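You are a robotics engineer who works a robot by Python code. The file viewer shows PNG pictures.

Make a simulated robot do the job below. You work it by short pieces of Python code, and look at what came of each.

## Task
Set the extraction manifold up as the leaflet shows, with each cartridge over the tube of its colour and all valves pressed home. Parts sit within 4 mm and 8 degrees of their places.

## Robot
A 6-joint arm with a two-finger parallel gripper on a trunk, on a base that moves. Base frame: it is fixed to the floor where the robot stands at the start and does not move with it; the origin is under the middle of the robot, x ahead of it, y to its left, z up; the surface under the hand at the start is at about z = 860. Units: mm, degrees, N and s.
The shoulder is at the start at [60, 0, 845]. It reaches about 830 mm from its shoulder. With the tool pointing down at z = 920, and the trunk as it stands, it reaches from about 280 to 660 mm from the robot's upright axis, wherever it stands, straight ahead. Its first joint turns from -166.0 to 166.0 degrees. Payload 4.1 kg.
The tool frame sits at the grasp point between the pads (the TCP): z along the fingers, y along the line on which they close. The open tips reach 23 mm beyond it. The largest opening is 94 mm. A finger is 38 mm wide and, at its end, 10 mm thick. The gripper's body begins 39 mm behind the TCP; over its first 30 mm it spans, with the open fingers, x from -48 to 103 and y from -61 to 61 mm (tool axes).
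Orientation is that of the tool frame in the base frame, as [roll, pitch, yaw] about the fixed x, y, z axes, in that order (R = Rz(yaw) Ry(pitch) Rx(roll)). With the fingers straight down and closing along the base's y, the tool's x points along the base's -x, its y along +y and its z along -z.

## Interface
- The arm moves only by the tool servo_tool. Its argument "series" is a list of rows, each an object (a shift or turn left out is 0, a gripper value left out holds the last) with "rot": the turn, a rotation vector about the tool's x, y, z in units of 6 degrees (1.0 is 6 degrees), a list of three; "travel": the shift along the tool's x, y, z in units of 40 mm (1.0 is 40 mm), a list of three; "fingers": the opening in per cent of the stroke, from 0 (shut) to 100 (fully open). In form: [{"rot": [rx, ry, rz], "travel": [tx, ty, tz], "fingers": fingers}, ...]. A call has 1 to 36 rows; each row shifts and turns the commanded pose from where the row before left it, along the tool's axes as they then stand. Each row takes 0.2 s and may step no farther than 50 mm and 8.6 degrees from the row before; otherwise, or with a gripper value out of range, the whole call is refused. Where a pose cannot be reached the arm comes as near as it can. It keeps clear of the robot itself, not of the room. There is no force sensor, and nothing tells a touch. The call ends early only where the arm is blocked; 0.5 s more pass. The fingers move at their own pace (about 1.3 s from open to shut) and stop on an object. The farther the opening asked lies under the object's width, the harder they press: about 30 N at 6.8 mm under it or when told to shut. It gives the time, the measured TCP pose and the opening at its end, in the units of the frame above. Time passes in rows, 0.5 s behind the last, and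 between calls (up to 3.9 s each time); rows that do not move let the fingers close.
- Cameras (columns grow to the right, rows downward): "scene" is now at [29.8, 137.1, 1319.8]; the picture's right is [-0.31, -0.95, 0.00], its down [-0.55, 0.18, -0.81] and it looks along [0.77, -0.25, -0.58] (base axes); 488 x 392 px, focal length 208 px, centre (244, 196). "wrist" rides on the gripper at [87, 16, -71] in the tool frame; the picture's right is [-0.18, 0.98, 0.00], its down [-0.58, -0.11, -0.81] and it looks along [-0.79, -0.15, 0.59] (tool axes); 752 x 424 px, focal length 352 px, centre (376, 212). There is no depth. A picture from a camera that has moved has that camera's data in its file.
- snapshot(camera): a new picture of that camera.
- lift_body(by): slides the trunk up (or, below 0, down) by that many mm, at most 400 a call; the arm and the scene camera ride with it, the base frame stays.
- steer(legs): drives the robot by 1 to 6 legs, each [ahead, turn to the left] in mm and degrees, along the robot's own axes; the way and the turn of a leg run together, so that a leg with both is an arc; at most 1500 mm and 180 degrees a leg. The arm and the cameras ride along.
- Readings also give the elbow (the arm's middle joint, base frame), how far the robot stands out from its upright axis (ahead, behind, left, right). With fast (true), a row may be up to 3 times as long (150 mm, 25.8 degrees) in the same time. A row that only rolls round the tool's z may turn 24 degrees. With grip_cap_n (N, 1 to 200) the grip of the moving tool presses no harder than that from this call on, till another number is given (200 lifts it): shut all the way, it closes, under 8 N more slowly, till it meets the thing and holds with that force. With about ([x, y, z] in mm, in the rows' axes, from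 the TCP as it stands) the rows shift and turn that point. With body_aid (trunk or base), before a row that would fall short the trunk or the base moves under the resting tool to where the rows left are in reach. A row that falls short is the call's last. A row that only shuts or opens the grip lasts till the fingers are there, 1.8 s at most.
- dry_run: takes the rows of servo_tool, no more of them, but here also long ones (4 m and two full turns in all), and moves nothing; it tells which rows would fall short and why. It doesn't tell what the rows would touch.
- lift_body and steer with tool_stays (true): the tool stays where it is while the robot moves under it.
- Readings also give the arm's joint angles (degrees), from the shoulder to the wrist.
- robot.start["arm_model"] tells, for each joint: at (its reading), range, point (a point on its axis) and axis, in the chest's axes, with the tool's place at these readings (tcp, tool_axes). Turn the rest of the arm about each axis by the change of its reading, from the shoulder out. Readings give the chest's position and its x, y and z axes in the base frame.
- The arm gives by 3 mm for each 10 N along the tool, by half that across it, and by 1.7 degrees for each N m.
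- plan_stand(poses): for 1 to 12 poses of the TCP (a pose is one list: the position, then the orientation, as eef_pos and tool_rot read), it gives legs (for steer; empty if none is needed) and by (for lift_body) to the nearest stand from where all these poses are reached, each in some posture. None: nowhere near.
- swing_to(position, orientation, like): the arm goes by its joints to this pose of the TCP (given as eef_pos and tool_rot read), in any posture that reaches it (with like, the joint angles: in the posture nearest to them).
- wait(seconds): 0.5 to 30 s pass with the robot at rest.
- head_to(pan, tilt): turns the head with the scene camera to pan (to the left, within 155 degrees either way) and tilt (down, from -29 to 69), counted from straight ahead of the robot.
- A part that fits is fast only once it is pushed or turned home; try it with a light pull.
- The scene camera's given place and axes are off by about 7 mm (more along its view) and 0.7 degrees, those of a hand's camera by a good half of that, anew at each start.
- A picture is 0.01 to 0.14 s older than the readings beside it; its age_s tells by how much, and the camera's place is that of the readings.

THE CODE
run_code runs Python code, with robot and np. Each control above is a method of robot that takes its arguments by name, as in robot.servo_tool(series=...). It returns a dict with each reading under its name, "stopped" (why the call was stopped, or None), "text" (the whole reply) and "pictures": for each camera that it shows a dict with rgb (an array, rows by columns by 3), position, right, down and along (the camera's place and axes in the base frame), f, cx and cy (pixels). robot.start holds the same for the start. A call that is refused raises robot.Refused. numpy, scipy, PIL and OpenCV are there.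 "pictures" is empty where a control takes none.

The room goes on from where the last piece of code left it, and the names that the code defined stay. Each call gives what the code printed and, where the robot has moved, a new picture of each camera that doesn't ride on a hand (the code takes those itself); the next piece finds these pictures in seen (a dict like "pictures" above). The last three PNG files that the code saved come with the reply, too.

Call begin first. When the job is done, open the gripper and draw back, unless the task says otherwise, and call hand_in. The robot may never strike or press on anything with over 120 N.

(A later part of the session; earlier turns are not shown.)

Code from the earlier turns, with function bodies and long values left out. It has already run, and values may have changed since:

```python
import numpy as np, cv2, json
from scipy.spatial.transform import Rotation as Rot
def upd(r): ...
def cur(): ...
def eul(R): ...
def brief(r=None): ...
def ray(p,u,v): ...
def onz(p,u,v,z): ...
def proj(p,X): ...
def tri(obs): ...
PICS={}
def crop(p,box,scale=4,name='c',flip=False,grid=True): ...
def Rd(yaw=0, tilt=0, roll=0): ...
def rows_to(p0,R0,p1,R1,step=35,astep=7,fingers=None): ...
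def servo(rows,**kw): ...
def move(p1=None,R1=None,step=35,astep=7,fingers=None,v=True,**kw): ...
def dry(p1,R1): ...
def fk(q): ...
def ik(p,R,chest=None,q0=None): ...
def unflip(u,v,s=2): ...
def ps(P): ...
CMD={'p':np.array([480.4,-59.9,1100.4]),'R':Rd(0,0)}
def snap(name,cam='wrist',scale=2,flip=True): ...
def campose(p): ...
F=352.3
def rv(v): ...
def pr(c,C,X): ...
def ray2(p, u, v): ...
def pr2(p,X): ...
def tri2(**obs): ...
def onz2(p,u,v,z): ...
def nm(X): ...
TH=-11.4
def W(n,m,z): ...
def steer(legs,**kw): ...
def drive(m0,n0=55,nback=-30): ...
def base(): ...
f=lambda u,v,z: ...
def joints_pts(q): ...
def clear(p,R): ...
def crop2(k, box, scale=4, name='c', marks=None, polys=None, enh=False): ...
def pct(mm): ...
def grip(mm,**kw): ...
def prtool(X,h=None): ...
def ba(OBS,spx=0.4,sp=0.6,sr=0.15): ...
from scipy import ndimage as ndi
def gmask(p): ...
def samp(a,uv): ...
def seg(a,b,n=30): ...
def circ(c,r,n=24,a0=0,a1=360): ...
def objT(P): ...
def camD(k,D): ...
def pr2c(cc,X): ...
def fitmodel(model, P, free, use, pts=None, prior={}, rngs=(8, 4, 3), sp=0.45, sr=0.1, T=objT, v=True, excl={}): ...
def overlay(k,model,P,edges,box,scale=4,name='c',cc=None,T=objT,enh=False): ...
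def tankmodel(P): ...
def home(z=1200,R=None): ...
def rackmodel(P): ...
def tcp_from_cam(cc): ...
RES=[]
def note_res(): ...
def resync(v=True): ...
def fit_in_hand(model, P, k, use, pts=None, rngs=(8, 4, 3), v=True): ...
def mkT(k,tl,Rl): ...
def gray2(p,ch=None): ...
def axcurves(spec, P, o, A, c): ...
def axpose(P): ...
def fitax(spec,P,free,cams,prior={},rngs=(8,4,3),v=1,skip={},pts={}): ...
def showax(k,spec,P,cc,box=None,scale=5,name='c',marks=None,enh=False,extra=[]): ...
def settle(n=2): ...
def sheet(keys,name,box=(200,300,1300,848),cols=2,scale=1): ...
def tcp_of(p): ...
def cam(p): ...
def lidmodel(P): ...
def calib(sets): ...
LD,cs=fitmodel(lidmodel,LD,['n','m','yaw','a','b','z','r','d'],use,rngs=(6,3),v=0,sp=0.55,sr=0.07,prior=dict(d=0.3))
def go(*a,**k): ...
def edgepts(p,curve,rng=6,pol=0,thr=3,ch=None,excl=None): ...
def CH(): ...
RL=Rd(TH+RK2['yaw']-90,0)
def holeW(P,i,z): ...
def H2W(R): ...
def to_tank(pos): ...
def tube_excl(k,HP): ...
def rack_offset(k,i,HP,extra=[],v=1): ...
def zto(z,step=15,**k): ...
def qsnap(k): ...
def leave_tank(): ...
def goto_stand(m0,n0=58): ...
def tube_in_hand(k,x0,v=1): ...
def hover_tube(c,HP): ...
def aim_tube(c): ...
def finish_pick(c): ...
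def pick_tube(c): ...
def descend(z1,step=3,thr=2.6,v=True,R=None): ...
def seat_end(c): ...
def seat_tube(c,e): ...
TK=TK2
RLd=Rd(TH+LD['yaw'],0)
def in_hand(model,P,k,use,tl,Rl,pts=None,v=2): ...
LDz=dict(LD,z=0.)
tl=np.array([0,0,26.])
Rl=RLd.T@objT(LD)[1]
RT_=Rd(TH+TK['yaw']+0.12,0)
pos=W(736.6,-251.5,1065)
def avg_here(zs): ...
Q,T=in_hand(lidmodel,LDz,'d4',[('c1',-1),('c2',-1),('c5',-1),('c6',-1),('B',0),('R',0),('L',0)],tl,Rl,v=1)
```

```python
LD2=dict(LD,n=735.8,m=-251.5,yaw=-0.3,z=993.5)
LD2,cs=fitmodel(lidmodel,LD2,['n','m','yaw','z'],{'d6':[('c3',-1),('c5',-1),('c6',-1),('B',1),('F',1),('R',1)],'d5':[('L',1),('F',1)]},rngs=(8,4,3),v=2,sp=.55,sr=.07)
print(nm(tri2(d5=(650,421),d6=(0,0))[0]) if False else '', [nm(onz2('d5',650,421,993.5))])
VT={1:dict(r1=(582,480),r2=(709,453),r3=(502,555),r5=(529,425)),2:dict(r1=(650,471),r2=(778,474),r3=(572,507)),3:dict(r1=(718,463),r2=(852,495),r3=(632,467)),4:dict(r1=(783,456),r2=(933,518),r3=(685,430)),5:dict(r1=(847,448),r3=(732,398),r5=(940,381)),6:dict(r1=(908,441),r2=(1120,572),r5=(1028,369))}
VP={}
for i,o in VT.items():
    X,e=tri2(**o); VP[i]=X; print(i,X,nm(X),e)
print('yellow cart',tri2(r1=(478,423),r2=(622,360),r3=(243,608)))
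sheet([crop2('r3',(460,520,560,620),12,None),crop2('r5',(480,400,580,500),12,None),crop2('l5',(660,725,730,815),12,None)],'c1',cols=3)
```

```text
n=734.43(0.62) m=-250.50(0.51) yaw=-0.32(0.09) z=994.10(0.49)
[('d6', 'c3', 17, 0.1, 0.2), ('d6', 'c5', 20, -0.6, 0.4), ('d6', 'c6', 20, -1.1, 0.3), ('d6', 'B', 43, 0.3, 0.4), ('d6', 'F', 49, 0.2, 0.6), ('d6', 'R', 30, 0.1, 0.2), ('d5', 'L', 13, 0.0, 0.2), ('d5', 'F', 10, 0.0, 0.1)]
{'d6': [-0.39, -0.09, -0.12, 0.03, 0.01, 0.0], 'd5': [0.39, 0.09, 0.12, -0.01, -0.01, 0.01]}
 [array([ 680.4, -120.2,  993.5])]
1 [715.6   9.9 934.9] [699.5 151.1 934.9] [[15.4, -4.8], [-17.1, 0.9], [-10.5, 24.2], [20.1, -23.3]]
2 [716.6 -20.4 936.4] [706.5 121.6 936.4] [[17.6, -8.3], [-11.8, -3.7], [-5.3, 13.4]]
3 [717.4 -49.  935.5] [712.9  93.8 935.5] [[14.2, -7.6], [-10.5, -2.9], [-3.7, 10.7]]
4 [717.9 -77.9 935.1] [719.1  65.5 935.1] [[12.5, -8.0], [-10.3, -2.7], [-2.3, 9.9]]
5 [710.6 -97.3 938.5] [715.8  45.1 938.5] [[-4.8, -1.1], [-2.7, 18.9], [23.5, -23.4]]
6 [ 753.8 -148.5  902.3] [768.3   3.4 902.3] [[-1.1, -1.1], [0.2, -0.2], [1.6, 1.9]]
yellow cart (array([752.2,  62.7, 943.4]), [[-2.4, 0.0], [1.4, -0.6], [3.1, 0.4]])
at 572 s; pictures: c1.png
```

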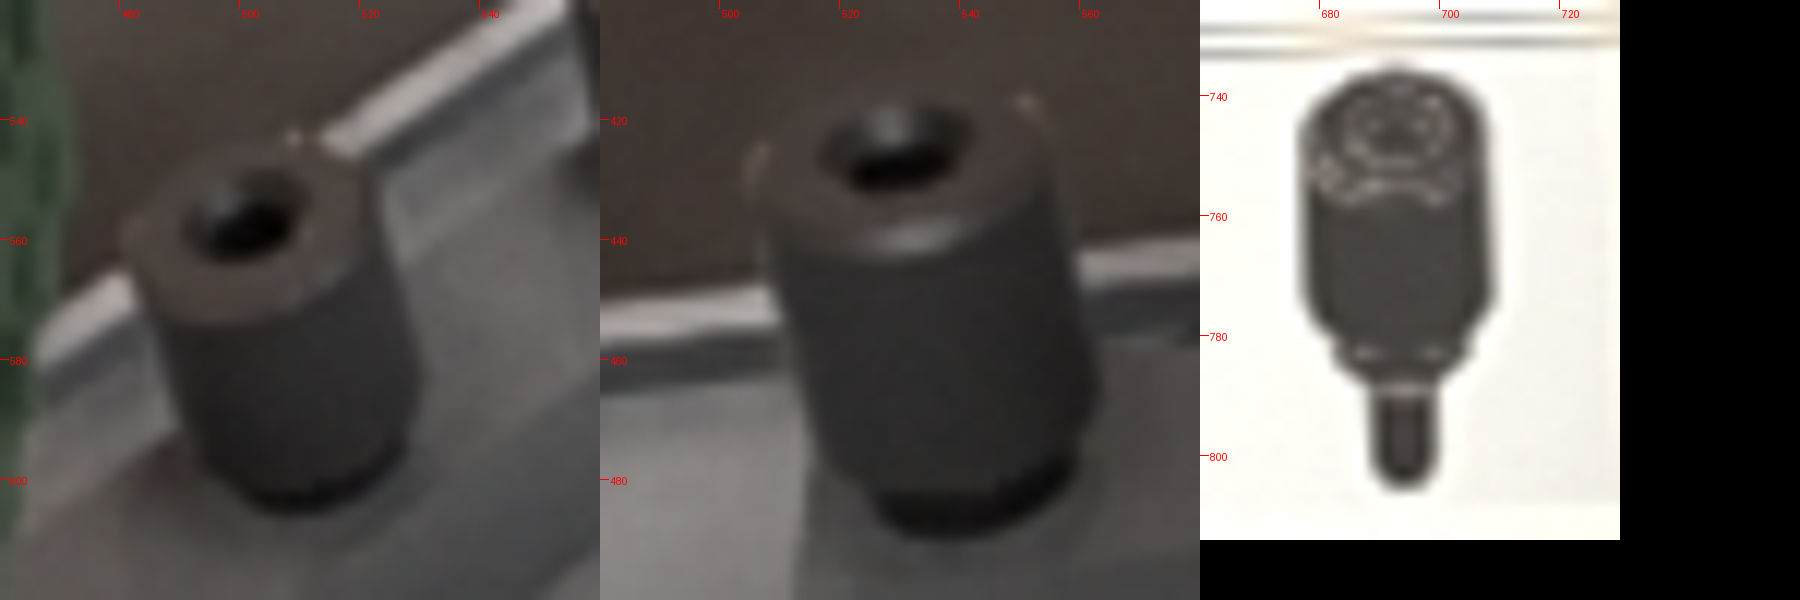

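```python
for i in range(1,7):
    o=dict(VT[i]); o.pop('r3',None)
    if i>1: o['r3']=VT[i-1]['r3']
    X,e=tri2(**o); VP[i]=X; print(i,X,nm(X),e)
leave_tank(); goto_stand(90,n0=62)
RV=Rd(0.2-90,0); RES.clear()
print(ik([753.5,21.5,908],RV))
go([680,21,1050],Rd(-45,0),fingers=pct(30),v=False)
print(ik([745,21.5,990],RV))
go([745,21.5,990],RV,v=False); go([750,21.5,970],RV,v=False); go([753,21.5,960],RV,v=False); resync(); go([753.3,21.5,945],RV,pad=1); snap('v1')
```

```text
1 [750.4  21.8 904.9] [731.3 169.7 904.9] [[-1.7, -0.8], [-0.3, 1.7], [2.3, -1.2]]
2 [751.5 -11.7 904. ] [739.  137.1 904. ] [[-1.3, 0.1], [0.7, 0.6], [0.6, -0.8]]
3 [751.2 -45.5 904.3] [745.4 103.9 904.3] [[-2.3, -0.1], [1.4, 0.9], [1.1, -0.8]]
4 [752.  -79.3 903.2] [752.8  70.9 903.2] [[-2.4, -0.3], [1.4, 1.7], [0.8, -1.0]]
5 [ 755.  -115.7  900.7] [763.   35.8 900.7] [[-0.3, -0.2], [-0.0, 1.2], [0.1, -0.7]]
6 [ 753.5 -148.4  902.3] [768.    3.5 902.3] [[-1.1, -0.9], [-0.1, 0.0], [1.7, 2.1], [-0.2, -0.5]]
steer [[-87.8, 0.0], [0.0, 89.4], [260.0, 0.0], [0.0, -90.0]] -> [-29.7  95.2 -12.5] t 587.3 stop None
steer [[0.0, 1.1]] -> [-30.2  95.4 -11.4] t 587.9 stop None
steer [[92.2, 0.0]] -> [ 62.5  95.4 -11.3] t 589.6 stop None
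(array([-6.9, 70.7, 49.3,  0. , 60. , 85.3]), np.float64(0.0))
(array([-6.8, 59.9, 55.4,  0. , 64.7, 85.3]), np.float64(0.0))
resync 4 [-0.4  -0.02 -1.19 -0.09  0.25 -0.09]
go [753.3  21.5 945. ] err [-1.1 -0.3  0.1] [-0.1 -0.2  0. ] grip 30.5 J [-6.9, 66.0, 0.0, 51.8, -0.1, 62.0, 85.5] t 595.5 chest [79.3, 81.3, 1152.8]
at 595 s; pictures: scene, v1.png
```

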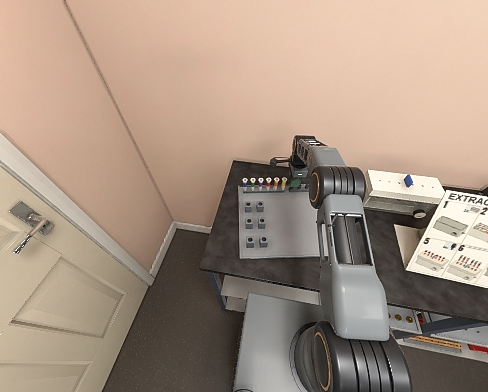

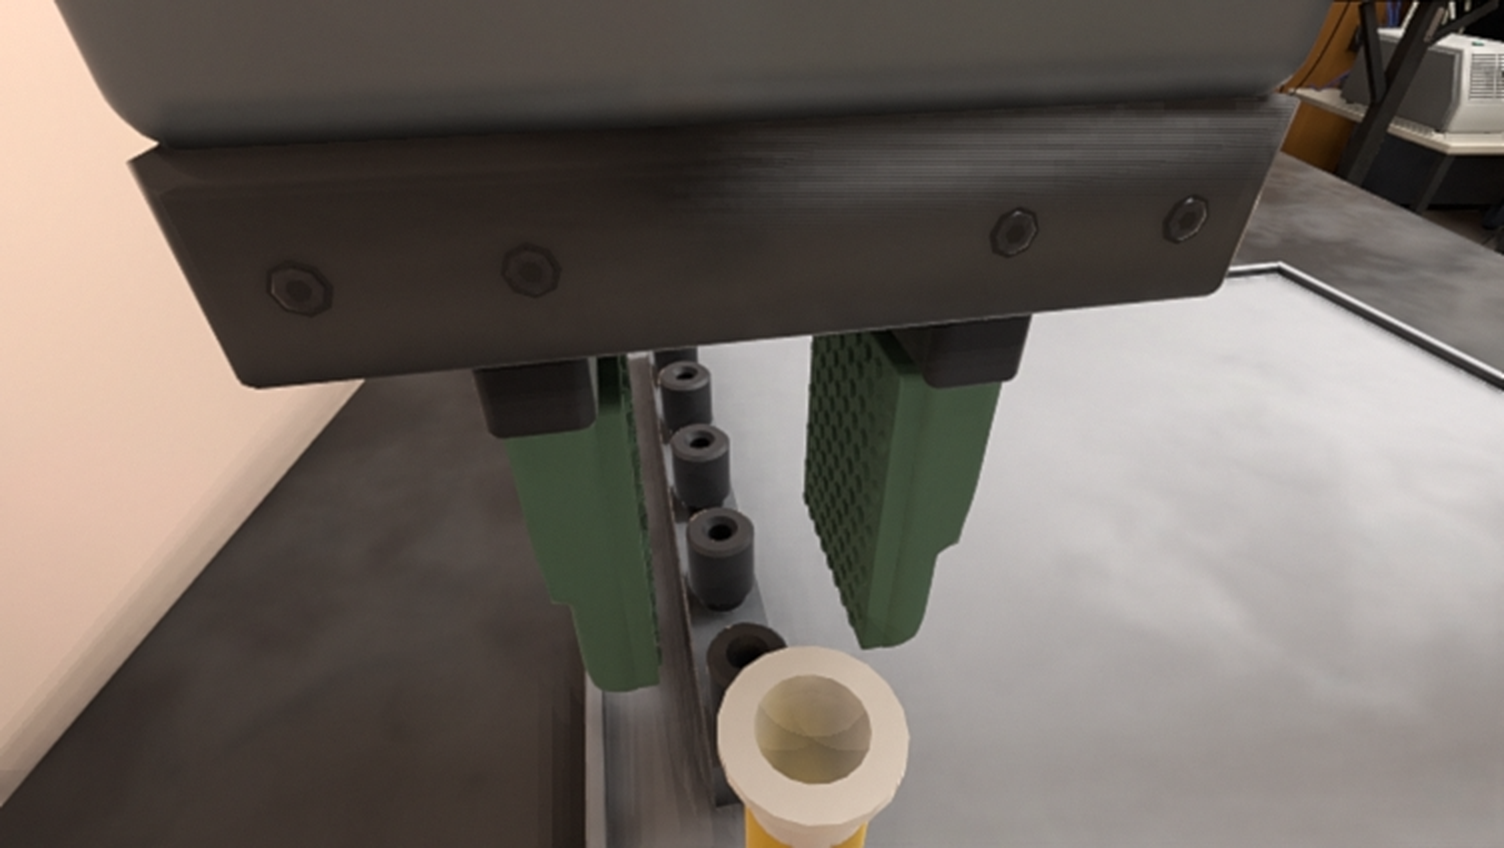

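```python
zto(1000,20); RV=Rd(0.2+90,0)
go([748,15,1000],Rd(0,0),v=False); go([750,10,1000],RV,v=False); RES.clear()
go([752,10,980],RV,v=False); go([753,10,965],RV,v=False); go([753,10,955],RV,v=False); resync(); go([753,10,945],RV,pad=1); qsnap('v2')
sheet([crop2('v1',(640,350,800,630),6,None,enh=(10,160)),crop2('v2',(620,480,900,848),5,None,enh=(10,160))],'c1')
```

```text
resync 3 [-0.09 -0.85  1.    0.12 -0.24 -0.  ]
go [753.  10. 945.] err [-0.7  0.5  0.7] [-0.2 -0.   0.1] grip 30.5 J [-6.0, 66.5, 0.0, 50.6, -0.2, 62.9, -95.5] t 605.2 chest [79.2, 81.2, 1152.8]
at 605 s; pictures: scene, c1.png
```

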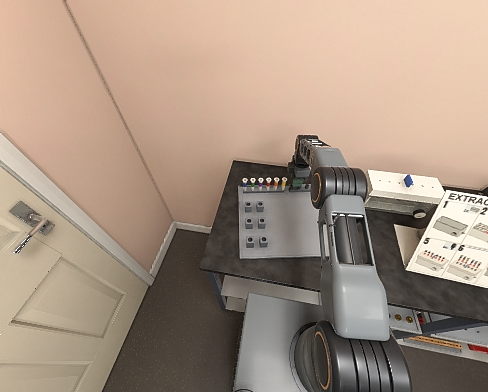

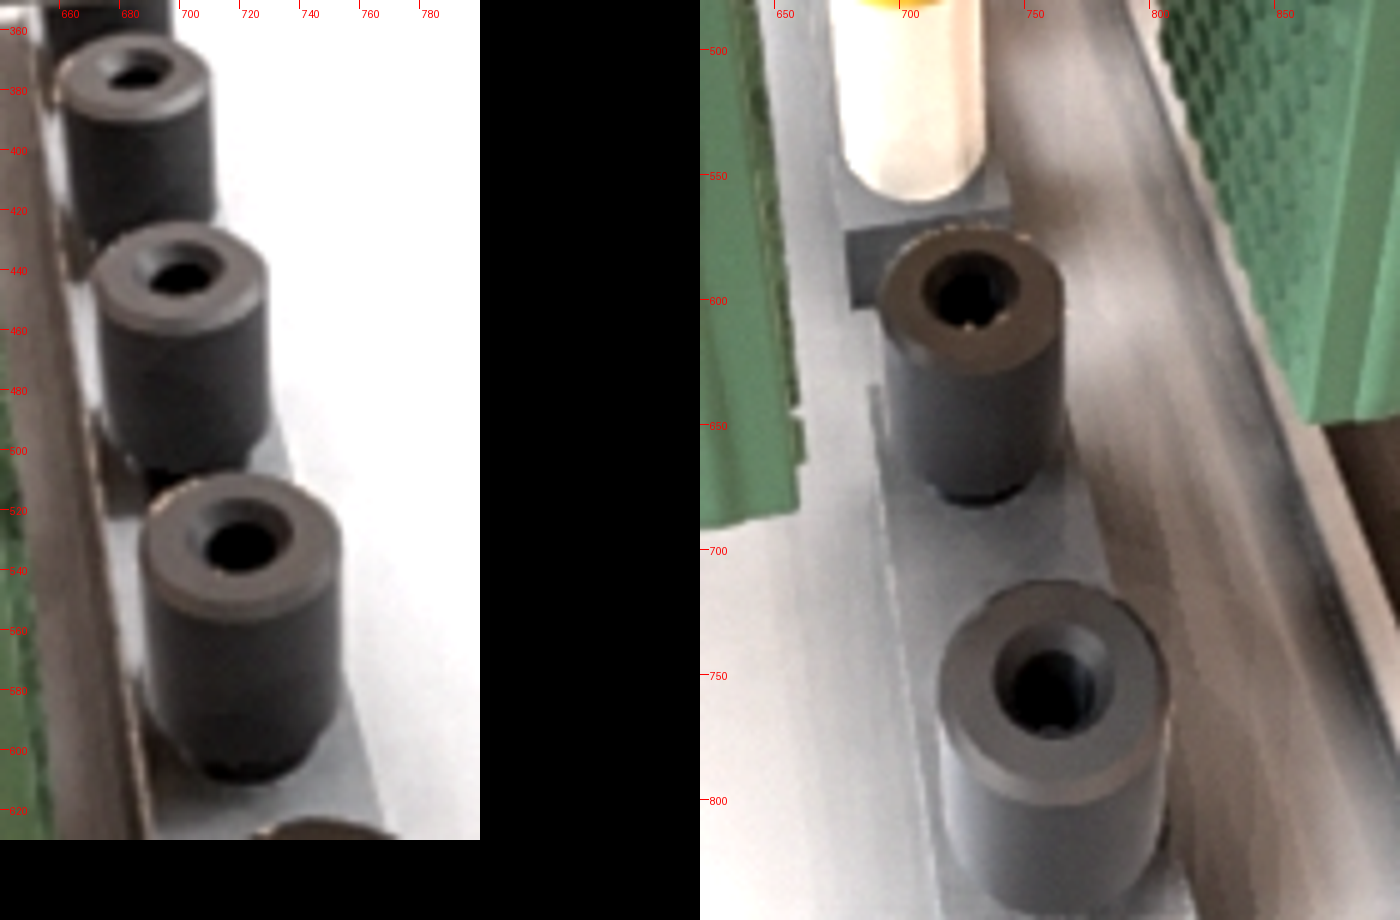

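```python
VALVE=[('bore','full','rb','zb',0,-1,None),('sl','sl','r',-3,lambda P:P['h']+2,0,'v'),('sr','sr','r',-3,lambda P:P['h']+2,0,'v'),('far','far',lambda P:P['r']-0.9,0,55,0,'v'),('bot','near','r','h',60,0,'v'),('cham','far','rc',0,90,0,'v')]
VD=dict(r=8.,rb=2.7,zb=-1.5,h=-19.,rc=4.1,ax=0,ay=0,z=902.5)
P=fitax(VALVE,dict(VD,x=753.3,y=-12.3),['x','y','z','r','rb','zb','h','rc'],{k:cam(k) for k in ('v1','v2')},prior=dict(zb=0.3),rngs=(6,4,2.5),v=2,skip={'v2':['bot']})
sheet([showax(k,VALVE,P,cam(k),scale=8,name=None,enh=(10,160)) for k in ('v1','v2')],'c1')
VD.update({k:P[k] for k in ('r','rb','zb','h','rc','z')})
VF={2:P}
VF[1]=fitax(VALVE,dict(VD,x=753.3,y=21.7),['x','y'],{'v2':cam('v2')},rngs=(6,4,2.5),v=2)
for i in (3,4): VF[i]=fitax(VALVE,dict(VD,x=753.3,y=21.7-34*(i-1)),['x','y'],{'v1':cam('v1')},rngs=(6,4,2.5))
```

```text
x=752.82(0.04) y=-12.30(0.05) z=901.27(0.11) r=8.89(0.05) rb=2.79(0.06) zb=-0.80(0.16) h=-17.54(0.23) rc=5.07(0.09) rms 1.33 edges 11
v1.bore n12 -0.5/1.4; v1.sl n9 1.3/0.3; v1.sr n10 1.3/0.3; v1.far n13 -0.0/0.6; v1.bot n8 0.2/1.0; v1.cham n9 -0.0/0.8; v2.bore n7 -0.1/0.6; v2.sl n10 0.8/1.1; v2.sr n8 0.6/1.0; v2.far n6 -0.1/1.1; v2.cham n4 0.1/1.4
x=753.24(0.05) y=21.97(0.09) rms 1.47 edges 4
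v2.sl n9 0.4/0.6; v2.far n5 0.2/0.9; v2.bot n4 0.4/1.0; v2.cham n4 0.3/0.9
x=753.12(0.06) y=-47.19(0.11) rms 1.06 edges 6
x=753.25(0.07) y=-81.42(0.16) rms 0.93 edges 5
at 605 s; pictures: c1.png
```

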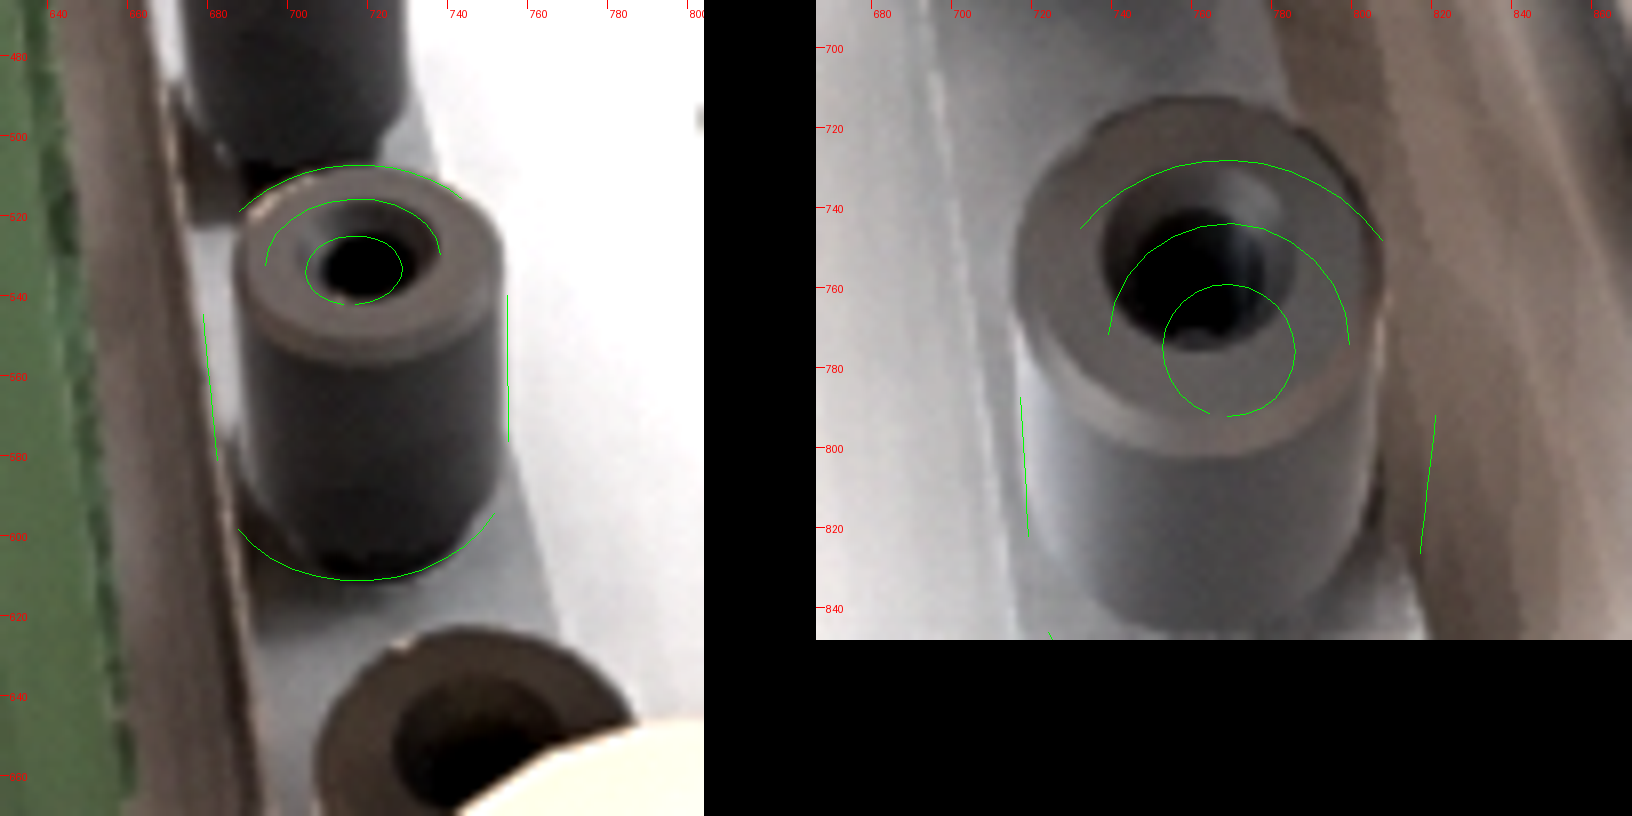

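```python
X,e=tri2(v1=(720,529.5),v2=(761.5,752.5)); print(X,e)
VD=dict(r=8.,rb=2.7,zb=-1.5,h=-19.,rc=4.1,ax=0,ay=0,z=X[2])
P=fitax(VALVE,dict(VD,x=X[0],y=X[1]),['x','y','z','r','rb','zb','h','rc'],{k:cam(k) for k in ('v1','v2')},prior=dict(zb=0.3),rngs=(4,3,2.5),v=2,skip={'v2':['bot']})
sheet([showax(k,VALVE,P,cam(k),scale=6,name=None,enh=(10,160)) for k in ('v1','v2')],'c1')
```

```text
[752.1 -10.  903.9] [[0.8, -0.0], [1.0, -0.1]]
x=752.11(0.04) y=-9.88(0.04) z=904.47(0.10) r=7.88(0.04) rb=2.68(0.05) zb=-1.60(0.13) h=-19.02(0.21) rc=3.94(0.07) rms 0.99 edges 11
v1.bore n24 -0.4/0.6; v1.sl n10 -0.2/0.7; v1.sr n10 1.9/0.5; v1.far n12 -0.6/1.1; v1.bot n9 -0.2/0.9; v1.cham n11 -0.2/0.6; v2.bore n22 0.1/0.8; v2.sl n9 1.5/1.2; v2.sr n9 -0.1/0.9; v2.far n13 0.7/0.6; v2.cham n11 -0.2/0.8
at 605 s; pictures: c1.png
```

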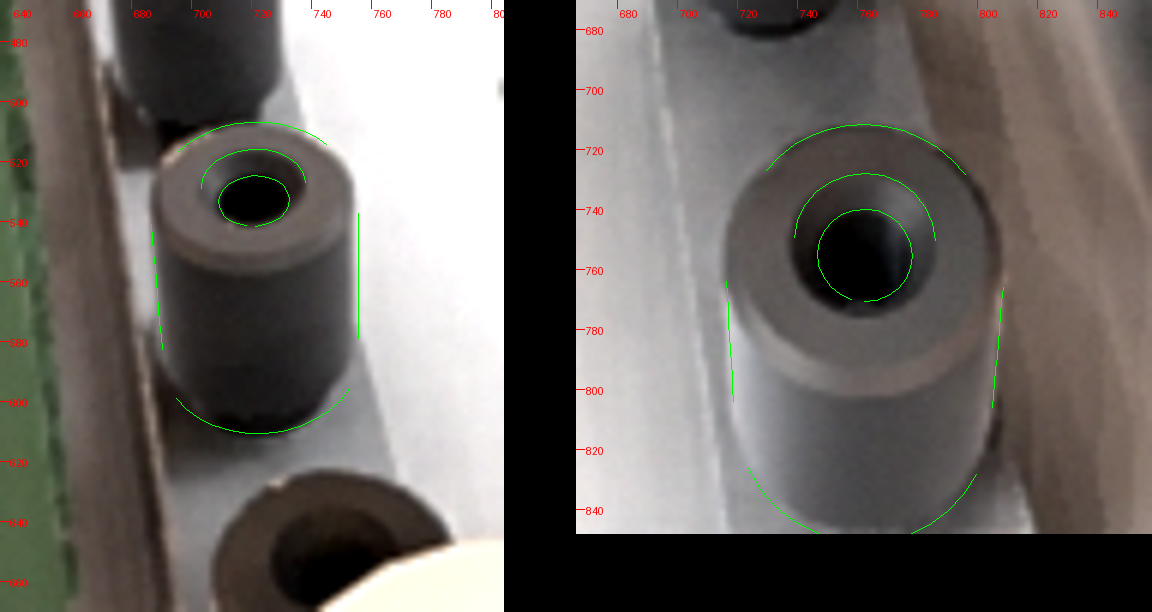

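```python
VD.update(r=7.85,rb=2.68,zb=-1.6,rc=3.95,z=904.3)
VALVE=[('bore','full','rb','zb',0,-1,None),('sl','sl','r',-3,-15,0,'v'),('sr','sr','r',-3,-15,0,'v'),('far','far',lambda P:P['r']-0.85,0,55,0,'v'),('cham','far','rc',0,90,0,'v'),('edge','near','r',-1.0,55,0,'v')]
def dark_blob(k,uv,rad=22,sig=2.2):
    a=ndi.gaussian_filter(gray2(PICS[k]),sig)-0.5*ndi.gaussian_filter(gray2(PICS[k]),sig*2.5)
    yy,xx=np.mgrid[:424,:752]; m=np.hypot(xx*2+1-uv[0],yy*2+1-uv[1])<rad
    j=np.argmin(np.where(m,a,1e9)); return np.array([xx.ravel()[j]*2+1.,yy.ravel()[j]*2+1.])
def rayz(cc,uv,z):
    U,V=unflip(*uv); d=cc[1]@np.array([(U-375.5)/F,(V-211.5)/F,1]); return cc[0]+d*(z-cc[0][2])/d[2]
def find_valve(k,x,y,z,cc=None,v=1,rad=20,skip=()):
    cc=cc or cam(k); uv=dark_blob(k,pr2c(cc,np.array([x,y,z-1.6])),rad); X=rayz(cc,uv,z-1.6)
    return fitax(VALVE,dict(VD,x=X[0],y=X[1],z=z),['x','y'],{k:cc},rngs=(4,3,2.5),v=v,skip={k:skip})
VX=7.
VPOS={i:np.array([752.1,24-34*(i-1)]) for i in range(1,7)}
def aim_valve(i):
    qsnap('v3'); P=find_valve('v3',*VPOS[i],904.3); t,R=tcp_of(PICS['v3'])
    d=np.array([P['x'],P['y'],0])-(t+H2W(R)@[VX,0,0]); d[2]=0; print('aim',d.round(1),'tcp-cmd',(t-CMD['p']).round(1)); assert np.linalg.norm(d)<5 and P['nob']>=4
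    return d,P
go([752.1,24-VX,940],RV,pad=1,v=False)
for it in range(3):
    d,P=aim_valve(1)
    if np.linalg.norm(d)<0.5: break
    go(CMD['p']+d,pad=1,v=False)
zto(911.5,8,pad=1); qsnap('v4'); P4=find_valve('v4',P['x'],P['y'],904.3); brief()
sheet([showax('v3',VALVE,P,cam('v3'),(550,380,950,800),3,None),showax('v4',VALVE,P4,cam('v4'),(550,380,950,800),3,None)],'c1')
```

```text
x=752.50(0.04) y=23.10(0.05) rms 0.85 edges 6
aim [-0.4 -1.3  0. ] tcp-cmd [0.9 0.4 0.1]
x=750.77(0.04) y=22.56(0.05) rms 0.92 edges 6
aim [-0.5 -0.6  0. ] tcp-cmd [-0.4  0.4 -0.1]
x=751.13(0.04) y=23.17(0.05) rms 0.93 edges 6
aim [0.7 0.2 0. ] tcp-cmd [-0.7  0.9 -0.7]
x=751.44(0.04) y=22.34(0.05) rms 0.98 edges 6
t 608.5 pos [752.7, 16.3, 910.6] rot [179.9, -0.2, -89.7] grip 30.5 J [-6.5, 70.2, 0.0, 49.7, -0.2, 60.2, -95.0] stop None trunk [-583.0, 7.0]
at 609 s; pictures: scene, c1.png
```

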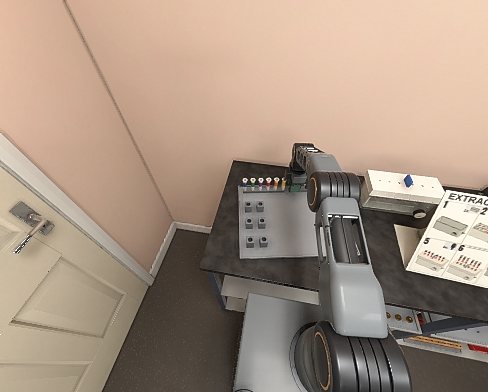

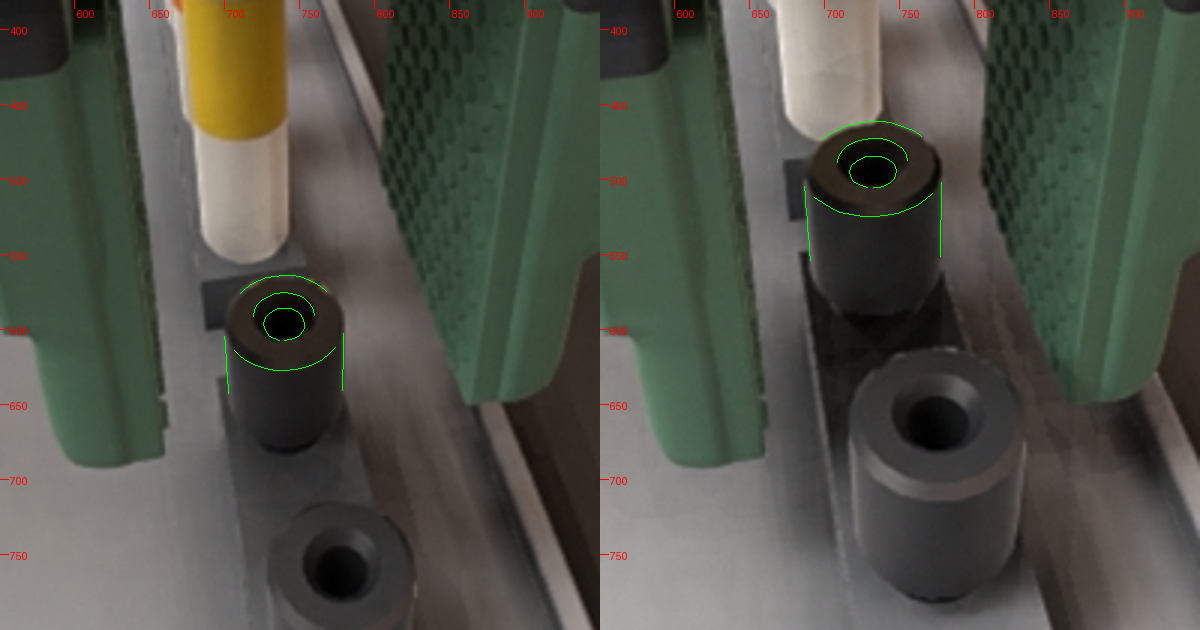

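```python
grip(0,grip_cap_n=200); qsnap('v5')
zto(945,6,pad=1); qsnap('v6')
go([725,5,1010],pad=1,v=False); qsnap('v7')
zs=[tcp_of(PICS[k])[0][2] for k in ('v4','v5')]; print(zs)
sheet([crop2(k,(640,420,840,720),6,None,enh=(5,150)) for k in ('v5','v6','v7')],'c1',cols=3)
```

```text
grip 14.9 [752.7, 16.1, 910.3]
[np.float64(911.0289591363785), np.float64(910.6773715919317)]
at 612 s; pictures: scene, c1.png
```

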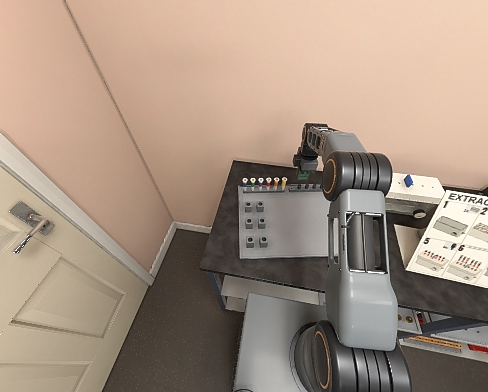

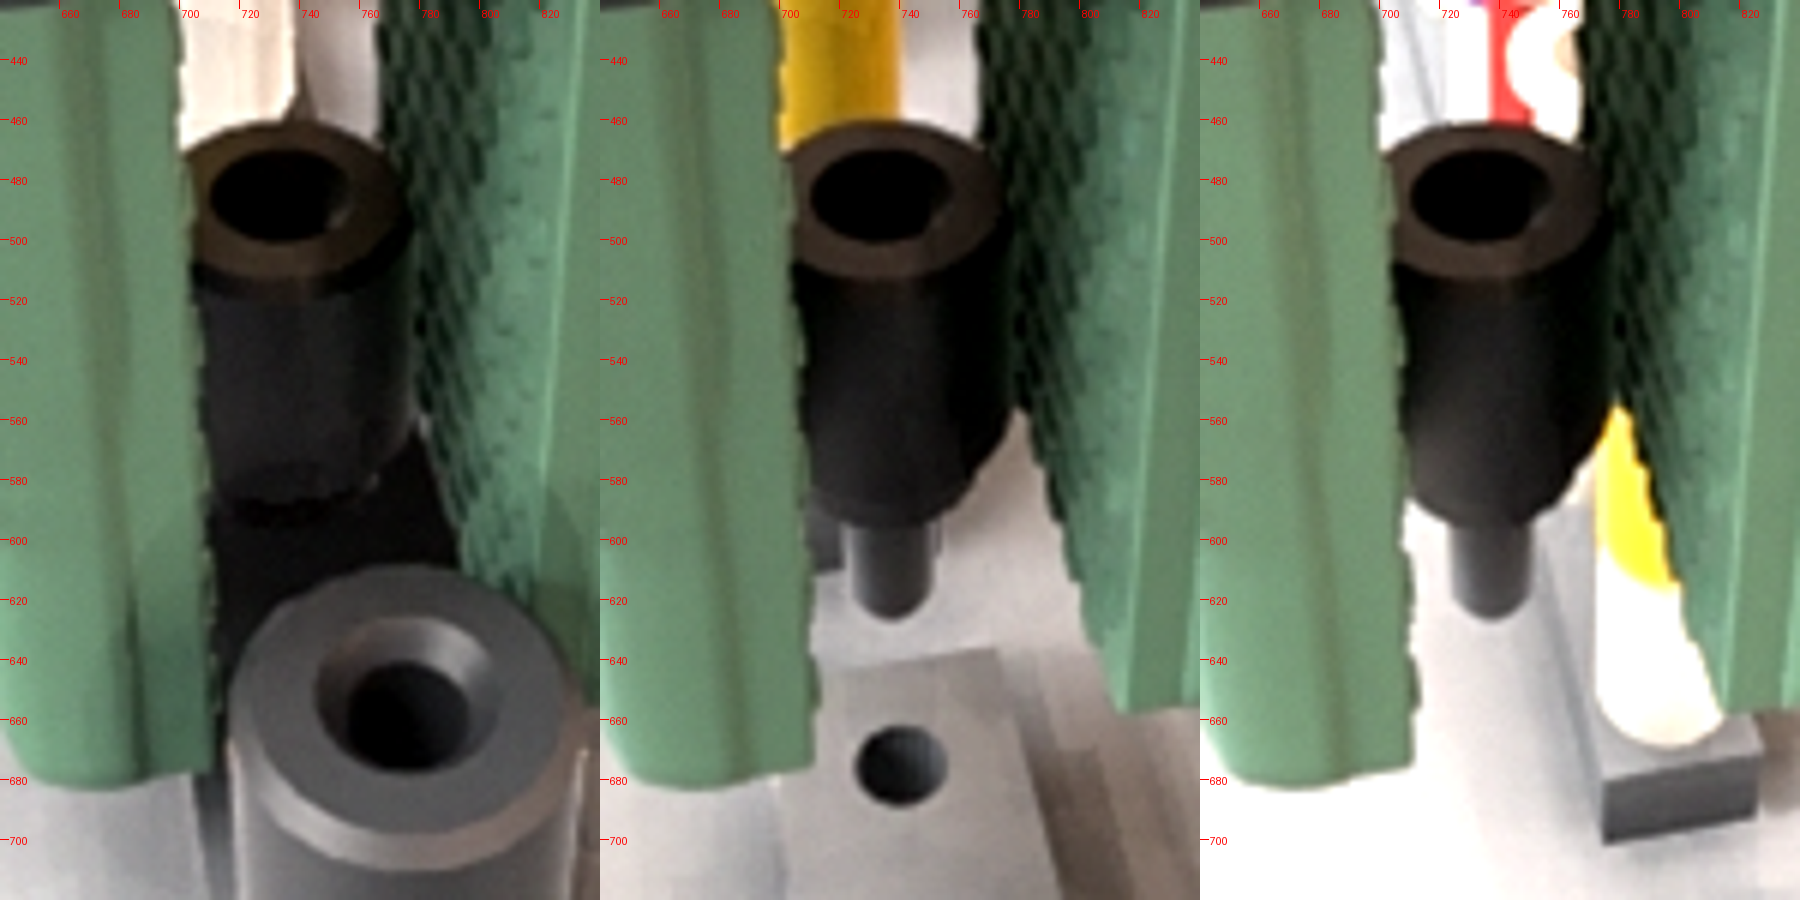

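```python
VH=[('cham','full','rc',0,0,-1,None),('topf','far',7.0,0,45,0,'v'),('topn','near',7.0,0,45,1,None),('ssl','sl','rs',lambda P:P['L']+9,lambda P:P['L']+2.5,0,'v'),('ssr','sr','rs',lambda P:P['L']+9,lambda P:P['L']+2.5,0,'v'),('tip','near','rt','L',45,0,'v')]
VD.update(rs=2.9,rt=2.0,L=-37.)
PICS['v7']['nomask']=True; PICS['v6']['nomask']=True
for k in ('v6','v7'):
    P=fitax(VH,dict(VD,x=6.6,y=0,z=-6.6),['x','y','rs','L','rc'],{k:CH()},rngs=(6,4,2.5),v=2)
showax('v7',VH,P,CH(),(660,440,820,660),8,'c1',enh=(5,200));
```

```text
x=6.16(0.06) y=0.09(0.05) rs=3.15(0.06) L=-35.18(0.12) rc=3.98(0.06) rms 0.80 edges 6
v6.cham n23 0.1/0.6; v6.topf n13 -1.0/0.2; v6.topn n12 -0.5/0.3; v6.ssl n8 -0.2/0.3; v6.ssr n8 -0.9/1.5; v6.tip n13 -0.0/0.1
x=6.14(0.00) y=0.07(0.04) rs=2.70(0.04) L=-35.15(0.10) rc=3.98(0.09) rms 0.58 edges 6
v7.cham n22 0.1/0.5; v7.topf n13 -0.9/0.2; v7.topn n12 -0.5/0.3; v7.ssl n8 -0.2/0.4; v7.ssr n8 -0.1/0.5; v7.tip n13 0.0/0.0
at 612 s; pictures: c1.png
```

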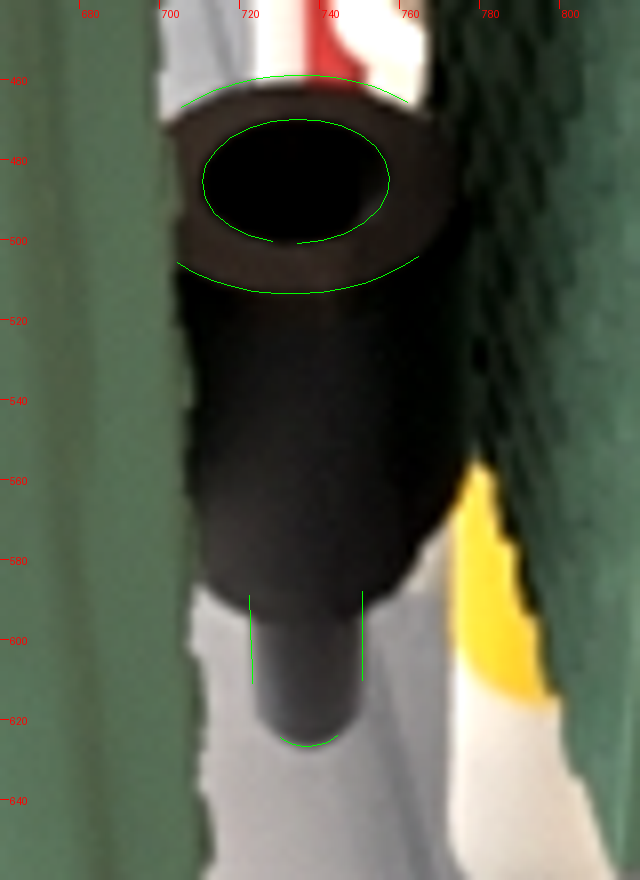

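```python
VD.update(rs=2.8,L=-35.15,rc=3.98)
def valve_in_hand(k,z,x0=7.,v=1):
    PICS[k]['nomask']=True
    uv=dark_blob(k,pr2c(CH(),np.array([x0,0,z])),14,4); X=rayz(CH(),uv,z)
    P=fitax(VH,dict(VD,x=X[0],y=0.05,z=z),['x','y','ay'],{k:CH()},prior=dict(ay=0.4),rngs=(6,4,2.5),v=v); PICS[k]['nomask']=False
    o,A=axpose(P); P['tip']=o+A@[0,0,P['L']]; P['prof']=[(8.5,0.5),(8.5,-19),(6.5,-24),(3.6,-24),(3.6,P['L']+1.5),(2.6,P['L']-.3)]; return P
def part_excl(HP):
    m=np.zeros((848,1504),np.uint8); o,A=axpose(HP); pr_=HP['prof']
    for a,b in zip(pr_[:-1],pr_[1:]):
        X=np.vstack([o+circ([0,0,z],r)@A.T for r,z in (a,b)]); cv2.fillConvexPoly(m,cv2.convexHull(pr2c(CH(),X).astype(np.int32)),1)
    return cv2.dilate(m,np.ones((3,3),np.uint8))
def Rside(i): return Rd(TH+LD2['yaw']+(-90 if i<3 else 90),0)
FILLED=set()
def lid_offset(k,i,HP,v=1):
    nb=i-1 if i<3 else i+1
    es=[('c%d'%(i+1),-1),('B',1),('F',1)]+([('c%d'%(nb+1),-1)] if 0<=nb<6 and nb not in FILLED else [])
    if i==0: es.append(('L',1))
    if i==5: es.append(('R',1))
    P,cs=fitmodel(lidmodel,LD2,['n','m','z','yaw'],{k:es},rngs=(9,4,3),sp=0.001,sr=0.001,excl={k:part_excl(HP)},prior=dict(z=0.4,yaw=0.1),v=v)
    t,R=tcp_of(PICS[k]); e=holeW(P,i,P['z'])-(t+H2W(R)@HP['tip']); print('hole - tip (n,m,z)',nm(e),' tcp-cmd',nm(t-CMD['p'])); return e,P
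def approach_lid(i,HP,h=12):
    R=Rside(i); pos=holeW(LD2,i,994+h)-H2W(R)@HP['tip']; cl=clear(pos,R); print(cl); assert cl['ikerr']<.5 and cl['q'][2]>28
    go(W(520,-110,1210),Rd(TH,0),v=False)
    go(W(690,-110,1130),Rd(TH,0) if i>2 else R,v=False)
    up=pos.copy(); up[2]=1105
    if i>2: go(W(722,-250,1115),Rd(TH,0),v=False)
    go(up,R,v=False); RES.clear(); go(pos+[0,0,28],R,v=False); go(pos+[0,0,16],R,v=False); go(pos+[0,0,8],R,v=False); resync(); go(pos,R,step=5,pad=1,v=False)
def showlid(k,P,HP,name='c1'):
    M=lidmodel(P);t,R=objT(P);pl=[pr2c(cam(k),t+M[e]@R.T) for e in M if M[e].ndim==2]
    o,A=axpose(HP); return crop2(k,(600,440,900,848),4,name,polys=pl,marks=[pr2c(CH(),HP['tip'])])
HP=valve_in_hand('v7',-6.6); print(HP['tip'])
goto_stand(-230)
approach_lid(2,HP); qsnap('p1'); HP=valve_in_hand('p1',-6.6); e,P=lid_offset('p1',2,HP,2); showlid('p1',P,HP);
```

```text
x=6.17(0.05) y=0.07(0.04) ay=0.15(0.14) rms 0.65 edges 6
[  6.07788705   0.07072909 -41.74988569]
steer [[-93.7, 0.0], [0.0, 89.9], [-325.4, 0.0], [0.0, -90.0]] -> [ -28.6 -225.6  -12.5] t 626.0 stop None
steer [[0.0, 1.1]] -> [ -28.7 -225.4  -11.4] t 626.6 stop None
steer [[86.7, 0.0]] -> [  59.3 -227.2  -11.4] t 628.1 stop None
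{'q': [-0.6, 57.6, 49.7, 0.0, 72.8, 90.9], 'ikerr': np.float64(0.0), 'fore': np.float64(142.0), 'hand': np.float64(151.0)}
resync 3 [-0.3   1.15 -1.62  0.1   0.01  0.2 ]
x=6.32(0.05) y=0.30(0.04) ay=0.01(0.04) rms 0.76 edges 6
n=734.32(0.05) m=-251.37(0.09) z=993.87(0.12) yaw=-0.26(0.06)
[('p1', 'c3', 15, 0.3, 0.2), ('p1', 'B', 40, 0.1, 0.2), ('p1', 'F', 20, -0.1, 0.2), ('p1', 'c2', 13, 0.4, 0.1)]
{'p1': [0.0, 0.0, 0.0, -0.0, 0.0, -0.0]}
hole - tip (n,m,z) [ -0.3  -0.6 -11.4]  tcp-cmd [-0.  -0.1 -0.7]
at 637 s; pictures: scene, c1.png
```

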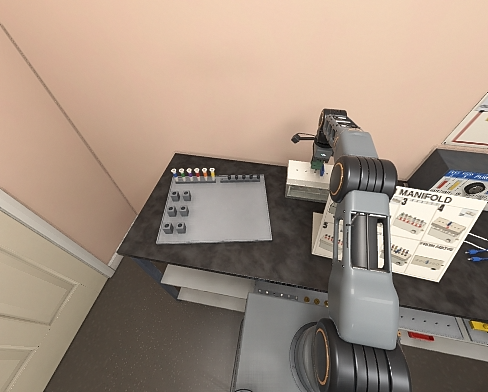

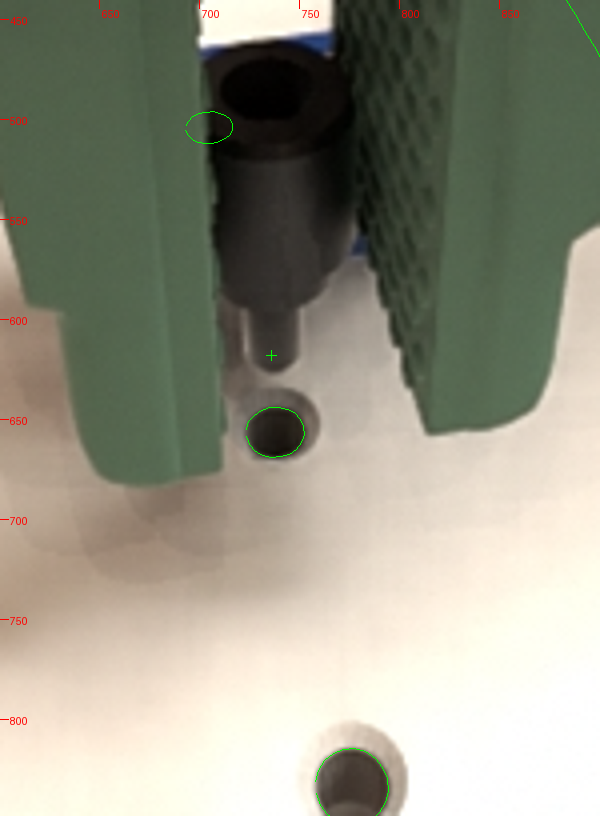

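```python
HP=valve_in_hand('v7',-6.6,v=0)
go(CMD['p']+[e[0],e[1],e[2]+3],step=3,pad=1,v=False); qsnap('p2'); e,P=lid_offset('p2',2,HP); a=showlid('p2',P,HP,None)
if np.hypot(e[0],e[1])>0.3:
    go(CMD['p']+[e[0],e[1],0],step=3,pad=1,v=False); qsnap('p2'); e,P=lid_offset('p2',2,HP)
z_touch=CMD['p'][2]+e[2]; print('cmd z at which tip is level with lid',z_touch)
def track(k,i,HP):
    nb=i-1 if i<3 else i+1
    es=[('B',1),('F',1)]+([('c%d'%(nb+1),-1)] if 0<=nb<6 and nb not in FILLED else [])
    if i==0: es.append(('L',1))
    if i==5: es.append(('R',1))
    P,cs=fitmodel(lidmodel,LD2,['n','m','z'],{k:es},rngs=(10,4,3),sp=0.001,sr=0.001,prior=dict(z=2,m=2),v=0)
    t,R=tcp_of(PICS[k]); return nm(holeW(P,i,P['z'])-(t+H2W(R)@HP['tip']))
for dz in (0,2,4,6,8,10,12):
    zto(z_touch-dz,2); qsnap('p3'); d=track('p3',2,HP); print('cmd depth',dz,'seen (n,m,depth)',d,'read lag',(cur()[0][2]-CMD['p'][2]).round(1))
    if dz-d[2]>2.5: break
sheet([a,crop2('p3',(600,440,900,848),4,None)],'c1')
```

```text
n=734.74(0.05) m=-251.56(0.08) z=994.12(0.11) yaw=-0.25(0.06)
hole - tip (n,m,z) [-0.5  0.5 -4.1]  tcp-cmd [ 1.  -0.9  0.7]
n=734.77(0.05) m=-251.52(0.08) z=994.15(0.11) yaw=-0.25(0.06)
hole - tip (n,m,z) [-0.3  0.4 -4.2]  tcp-cmd [ 1.4 -1.3  0.7]
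cmd z at which tip is level with lid 1035.1569379300622
cmd depth 0 seen (n,m,depth) [-0.5  0.3 -0.3] read lag -0.5
cmd depth 2 seen (n,m,depth) [-0.1 -0.5  1.5] read lag 0.8
cmd depth 4 seen (n,m,depth) [-0.1 -0.6  2.6] read lag 2.2
cmd depth 6 seen (n,m,depth) [-0.1 -0.6  5.1] read lag 1.9
cmd depth 8 seen (n,m,depth) [-0.1 -0.6  6.5] read lag 2.5
cmd depth 10 seen (n,m,depth) [-0.1 -0.6  7.4] read lag 3.4
at 641 s; pictures: scene, c1.png
```

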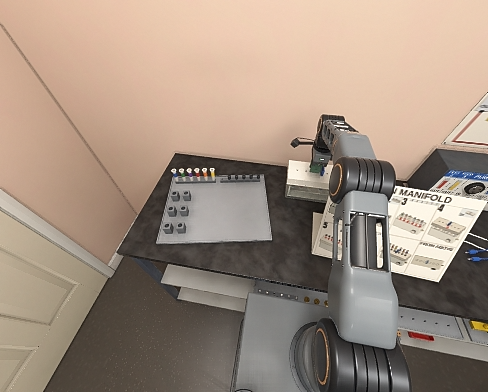

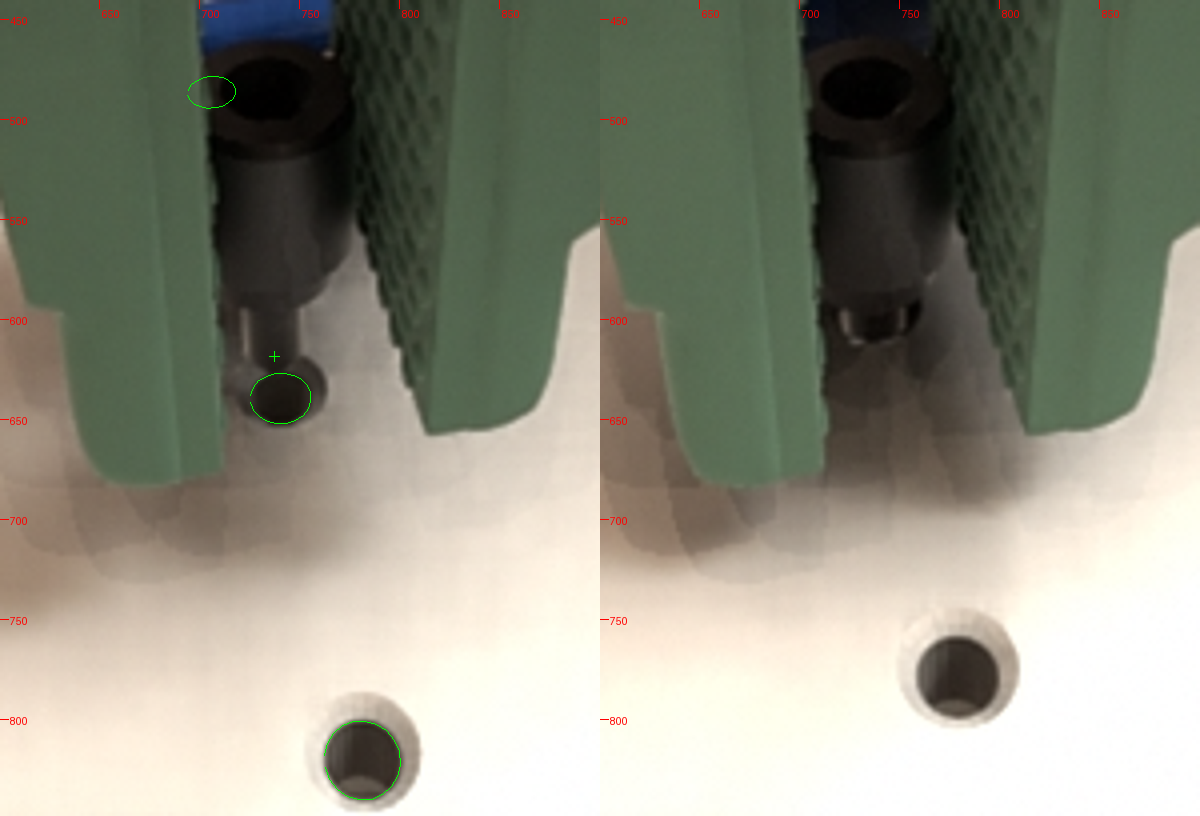

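```python
print('holder top z',[(z,rayz(cam('v6'),(740,675),z)[:2].round(1)) for z in (879,881,883)], tcp_of(PICS['v6'])[0], tcp_of(PICS['v5'])[0])
for dz in (12,14,16,18,20,22):
    zto(z_touch-dz,2); qsnap('p3'); d=track('p3',2,HP); H=valve_in_hand('p3',-6.6,v=0); print('cmd depth',dz,'seen (n,m,depth)',d,'read lag',(cur()[0][2]-CMD['p'][2]).round(1),'in hand x',round(H['x'],2))
    if dz-d[2]>8: break
crop2('p3',(600,440,900,848),4,'c1',enh=(5,200));
```

```text
holder top z [(879, array([752.5,  25.6])), (881, array([752.2,  24.3])), (883, array([752. ,  22.9]))] [751.81183298  16.3259113  944.69060588] [751.93392348  16.51087686 910.67737159]
cmd depth 12 seen (n,m,depth) [-0.1 -0.6  8.2] read lag 4.3 in hand x 6.52
cmd depth 14 seen (n,m,depth) [-0.1 -0.6  8.9] read lag 4.8 in hand x 6.52
cmd depth 16 seen (n,m,depth) [-0.1 -0.7 12.2] read lag 4.2 in hand x 6.52
cmd depth 18 seen (n,m,depth) [-0.1 -0.7 12.8] read lag 5.7 in hand x 6.53
cmd depth 20 seen (n,m,depth) [-0.1 -0.7 12.9] read lag 8.0 in hand x 6.53
cmd depth 22 seen (n,m,depth) [-0.2 -0.6 12.9] read lag 10.0 in hand x 6.52
at 644 s; pictures: scene, c1.png
```

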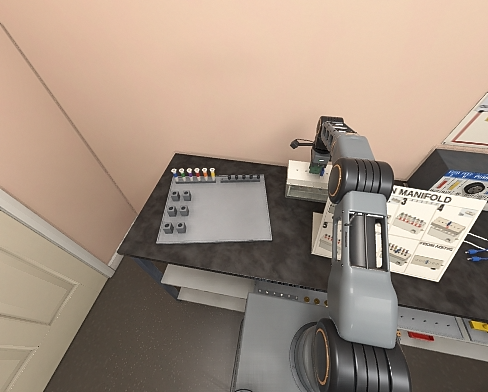

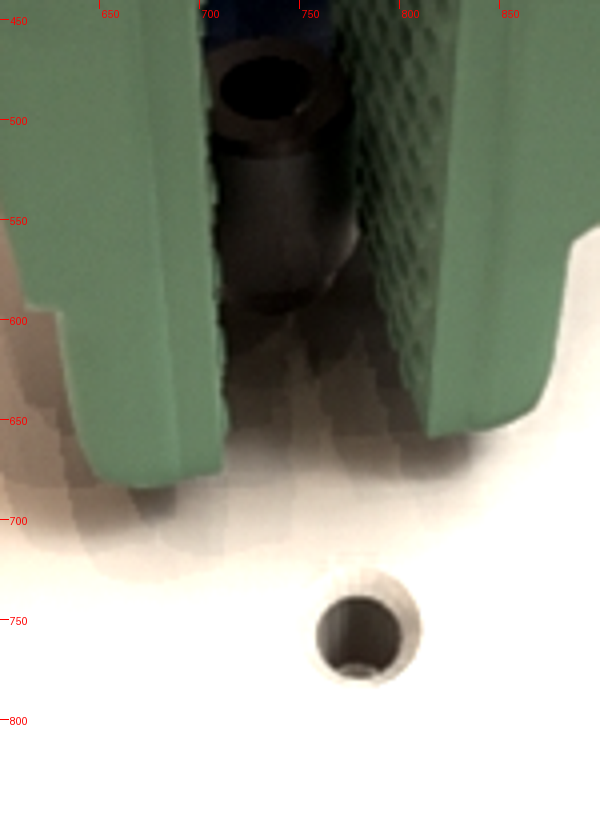

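```python
zto(z_touch-13,3); grip(28); zto(1060,10,pad=1); qsnap('p4'); FILLED.add(2)
X=holeW(LD2,2,0); P=find_valve('p4',X[0],X[1],1016.); print(nm(np.array([P['x'],P['y'],0])),nm(X))
showax('p4',VALVE,P,cam('p4'),(560,440,940,848),3,'c1');
```

```text
grip 28.7 [677.6, -361.7, 1023.1]
x=675.94(0.04) y=-368.28(0.05) rms 0.73 edges 6
[ 735.4 -227.4    0. ] [ 734.6 -226.5    0. ]
at 647 s; pictures: scene, c1.png
```

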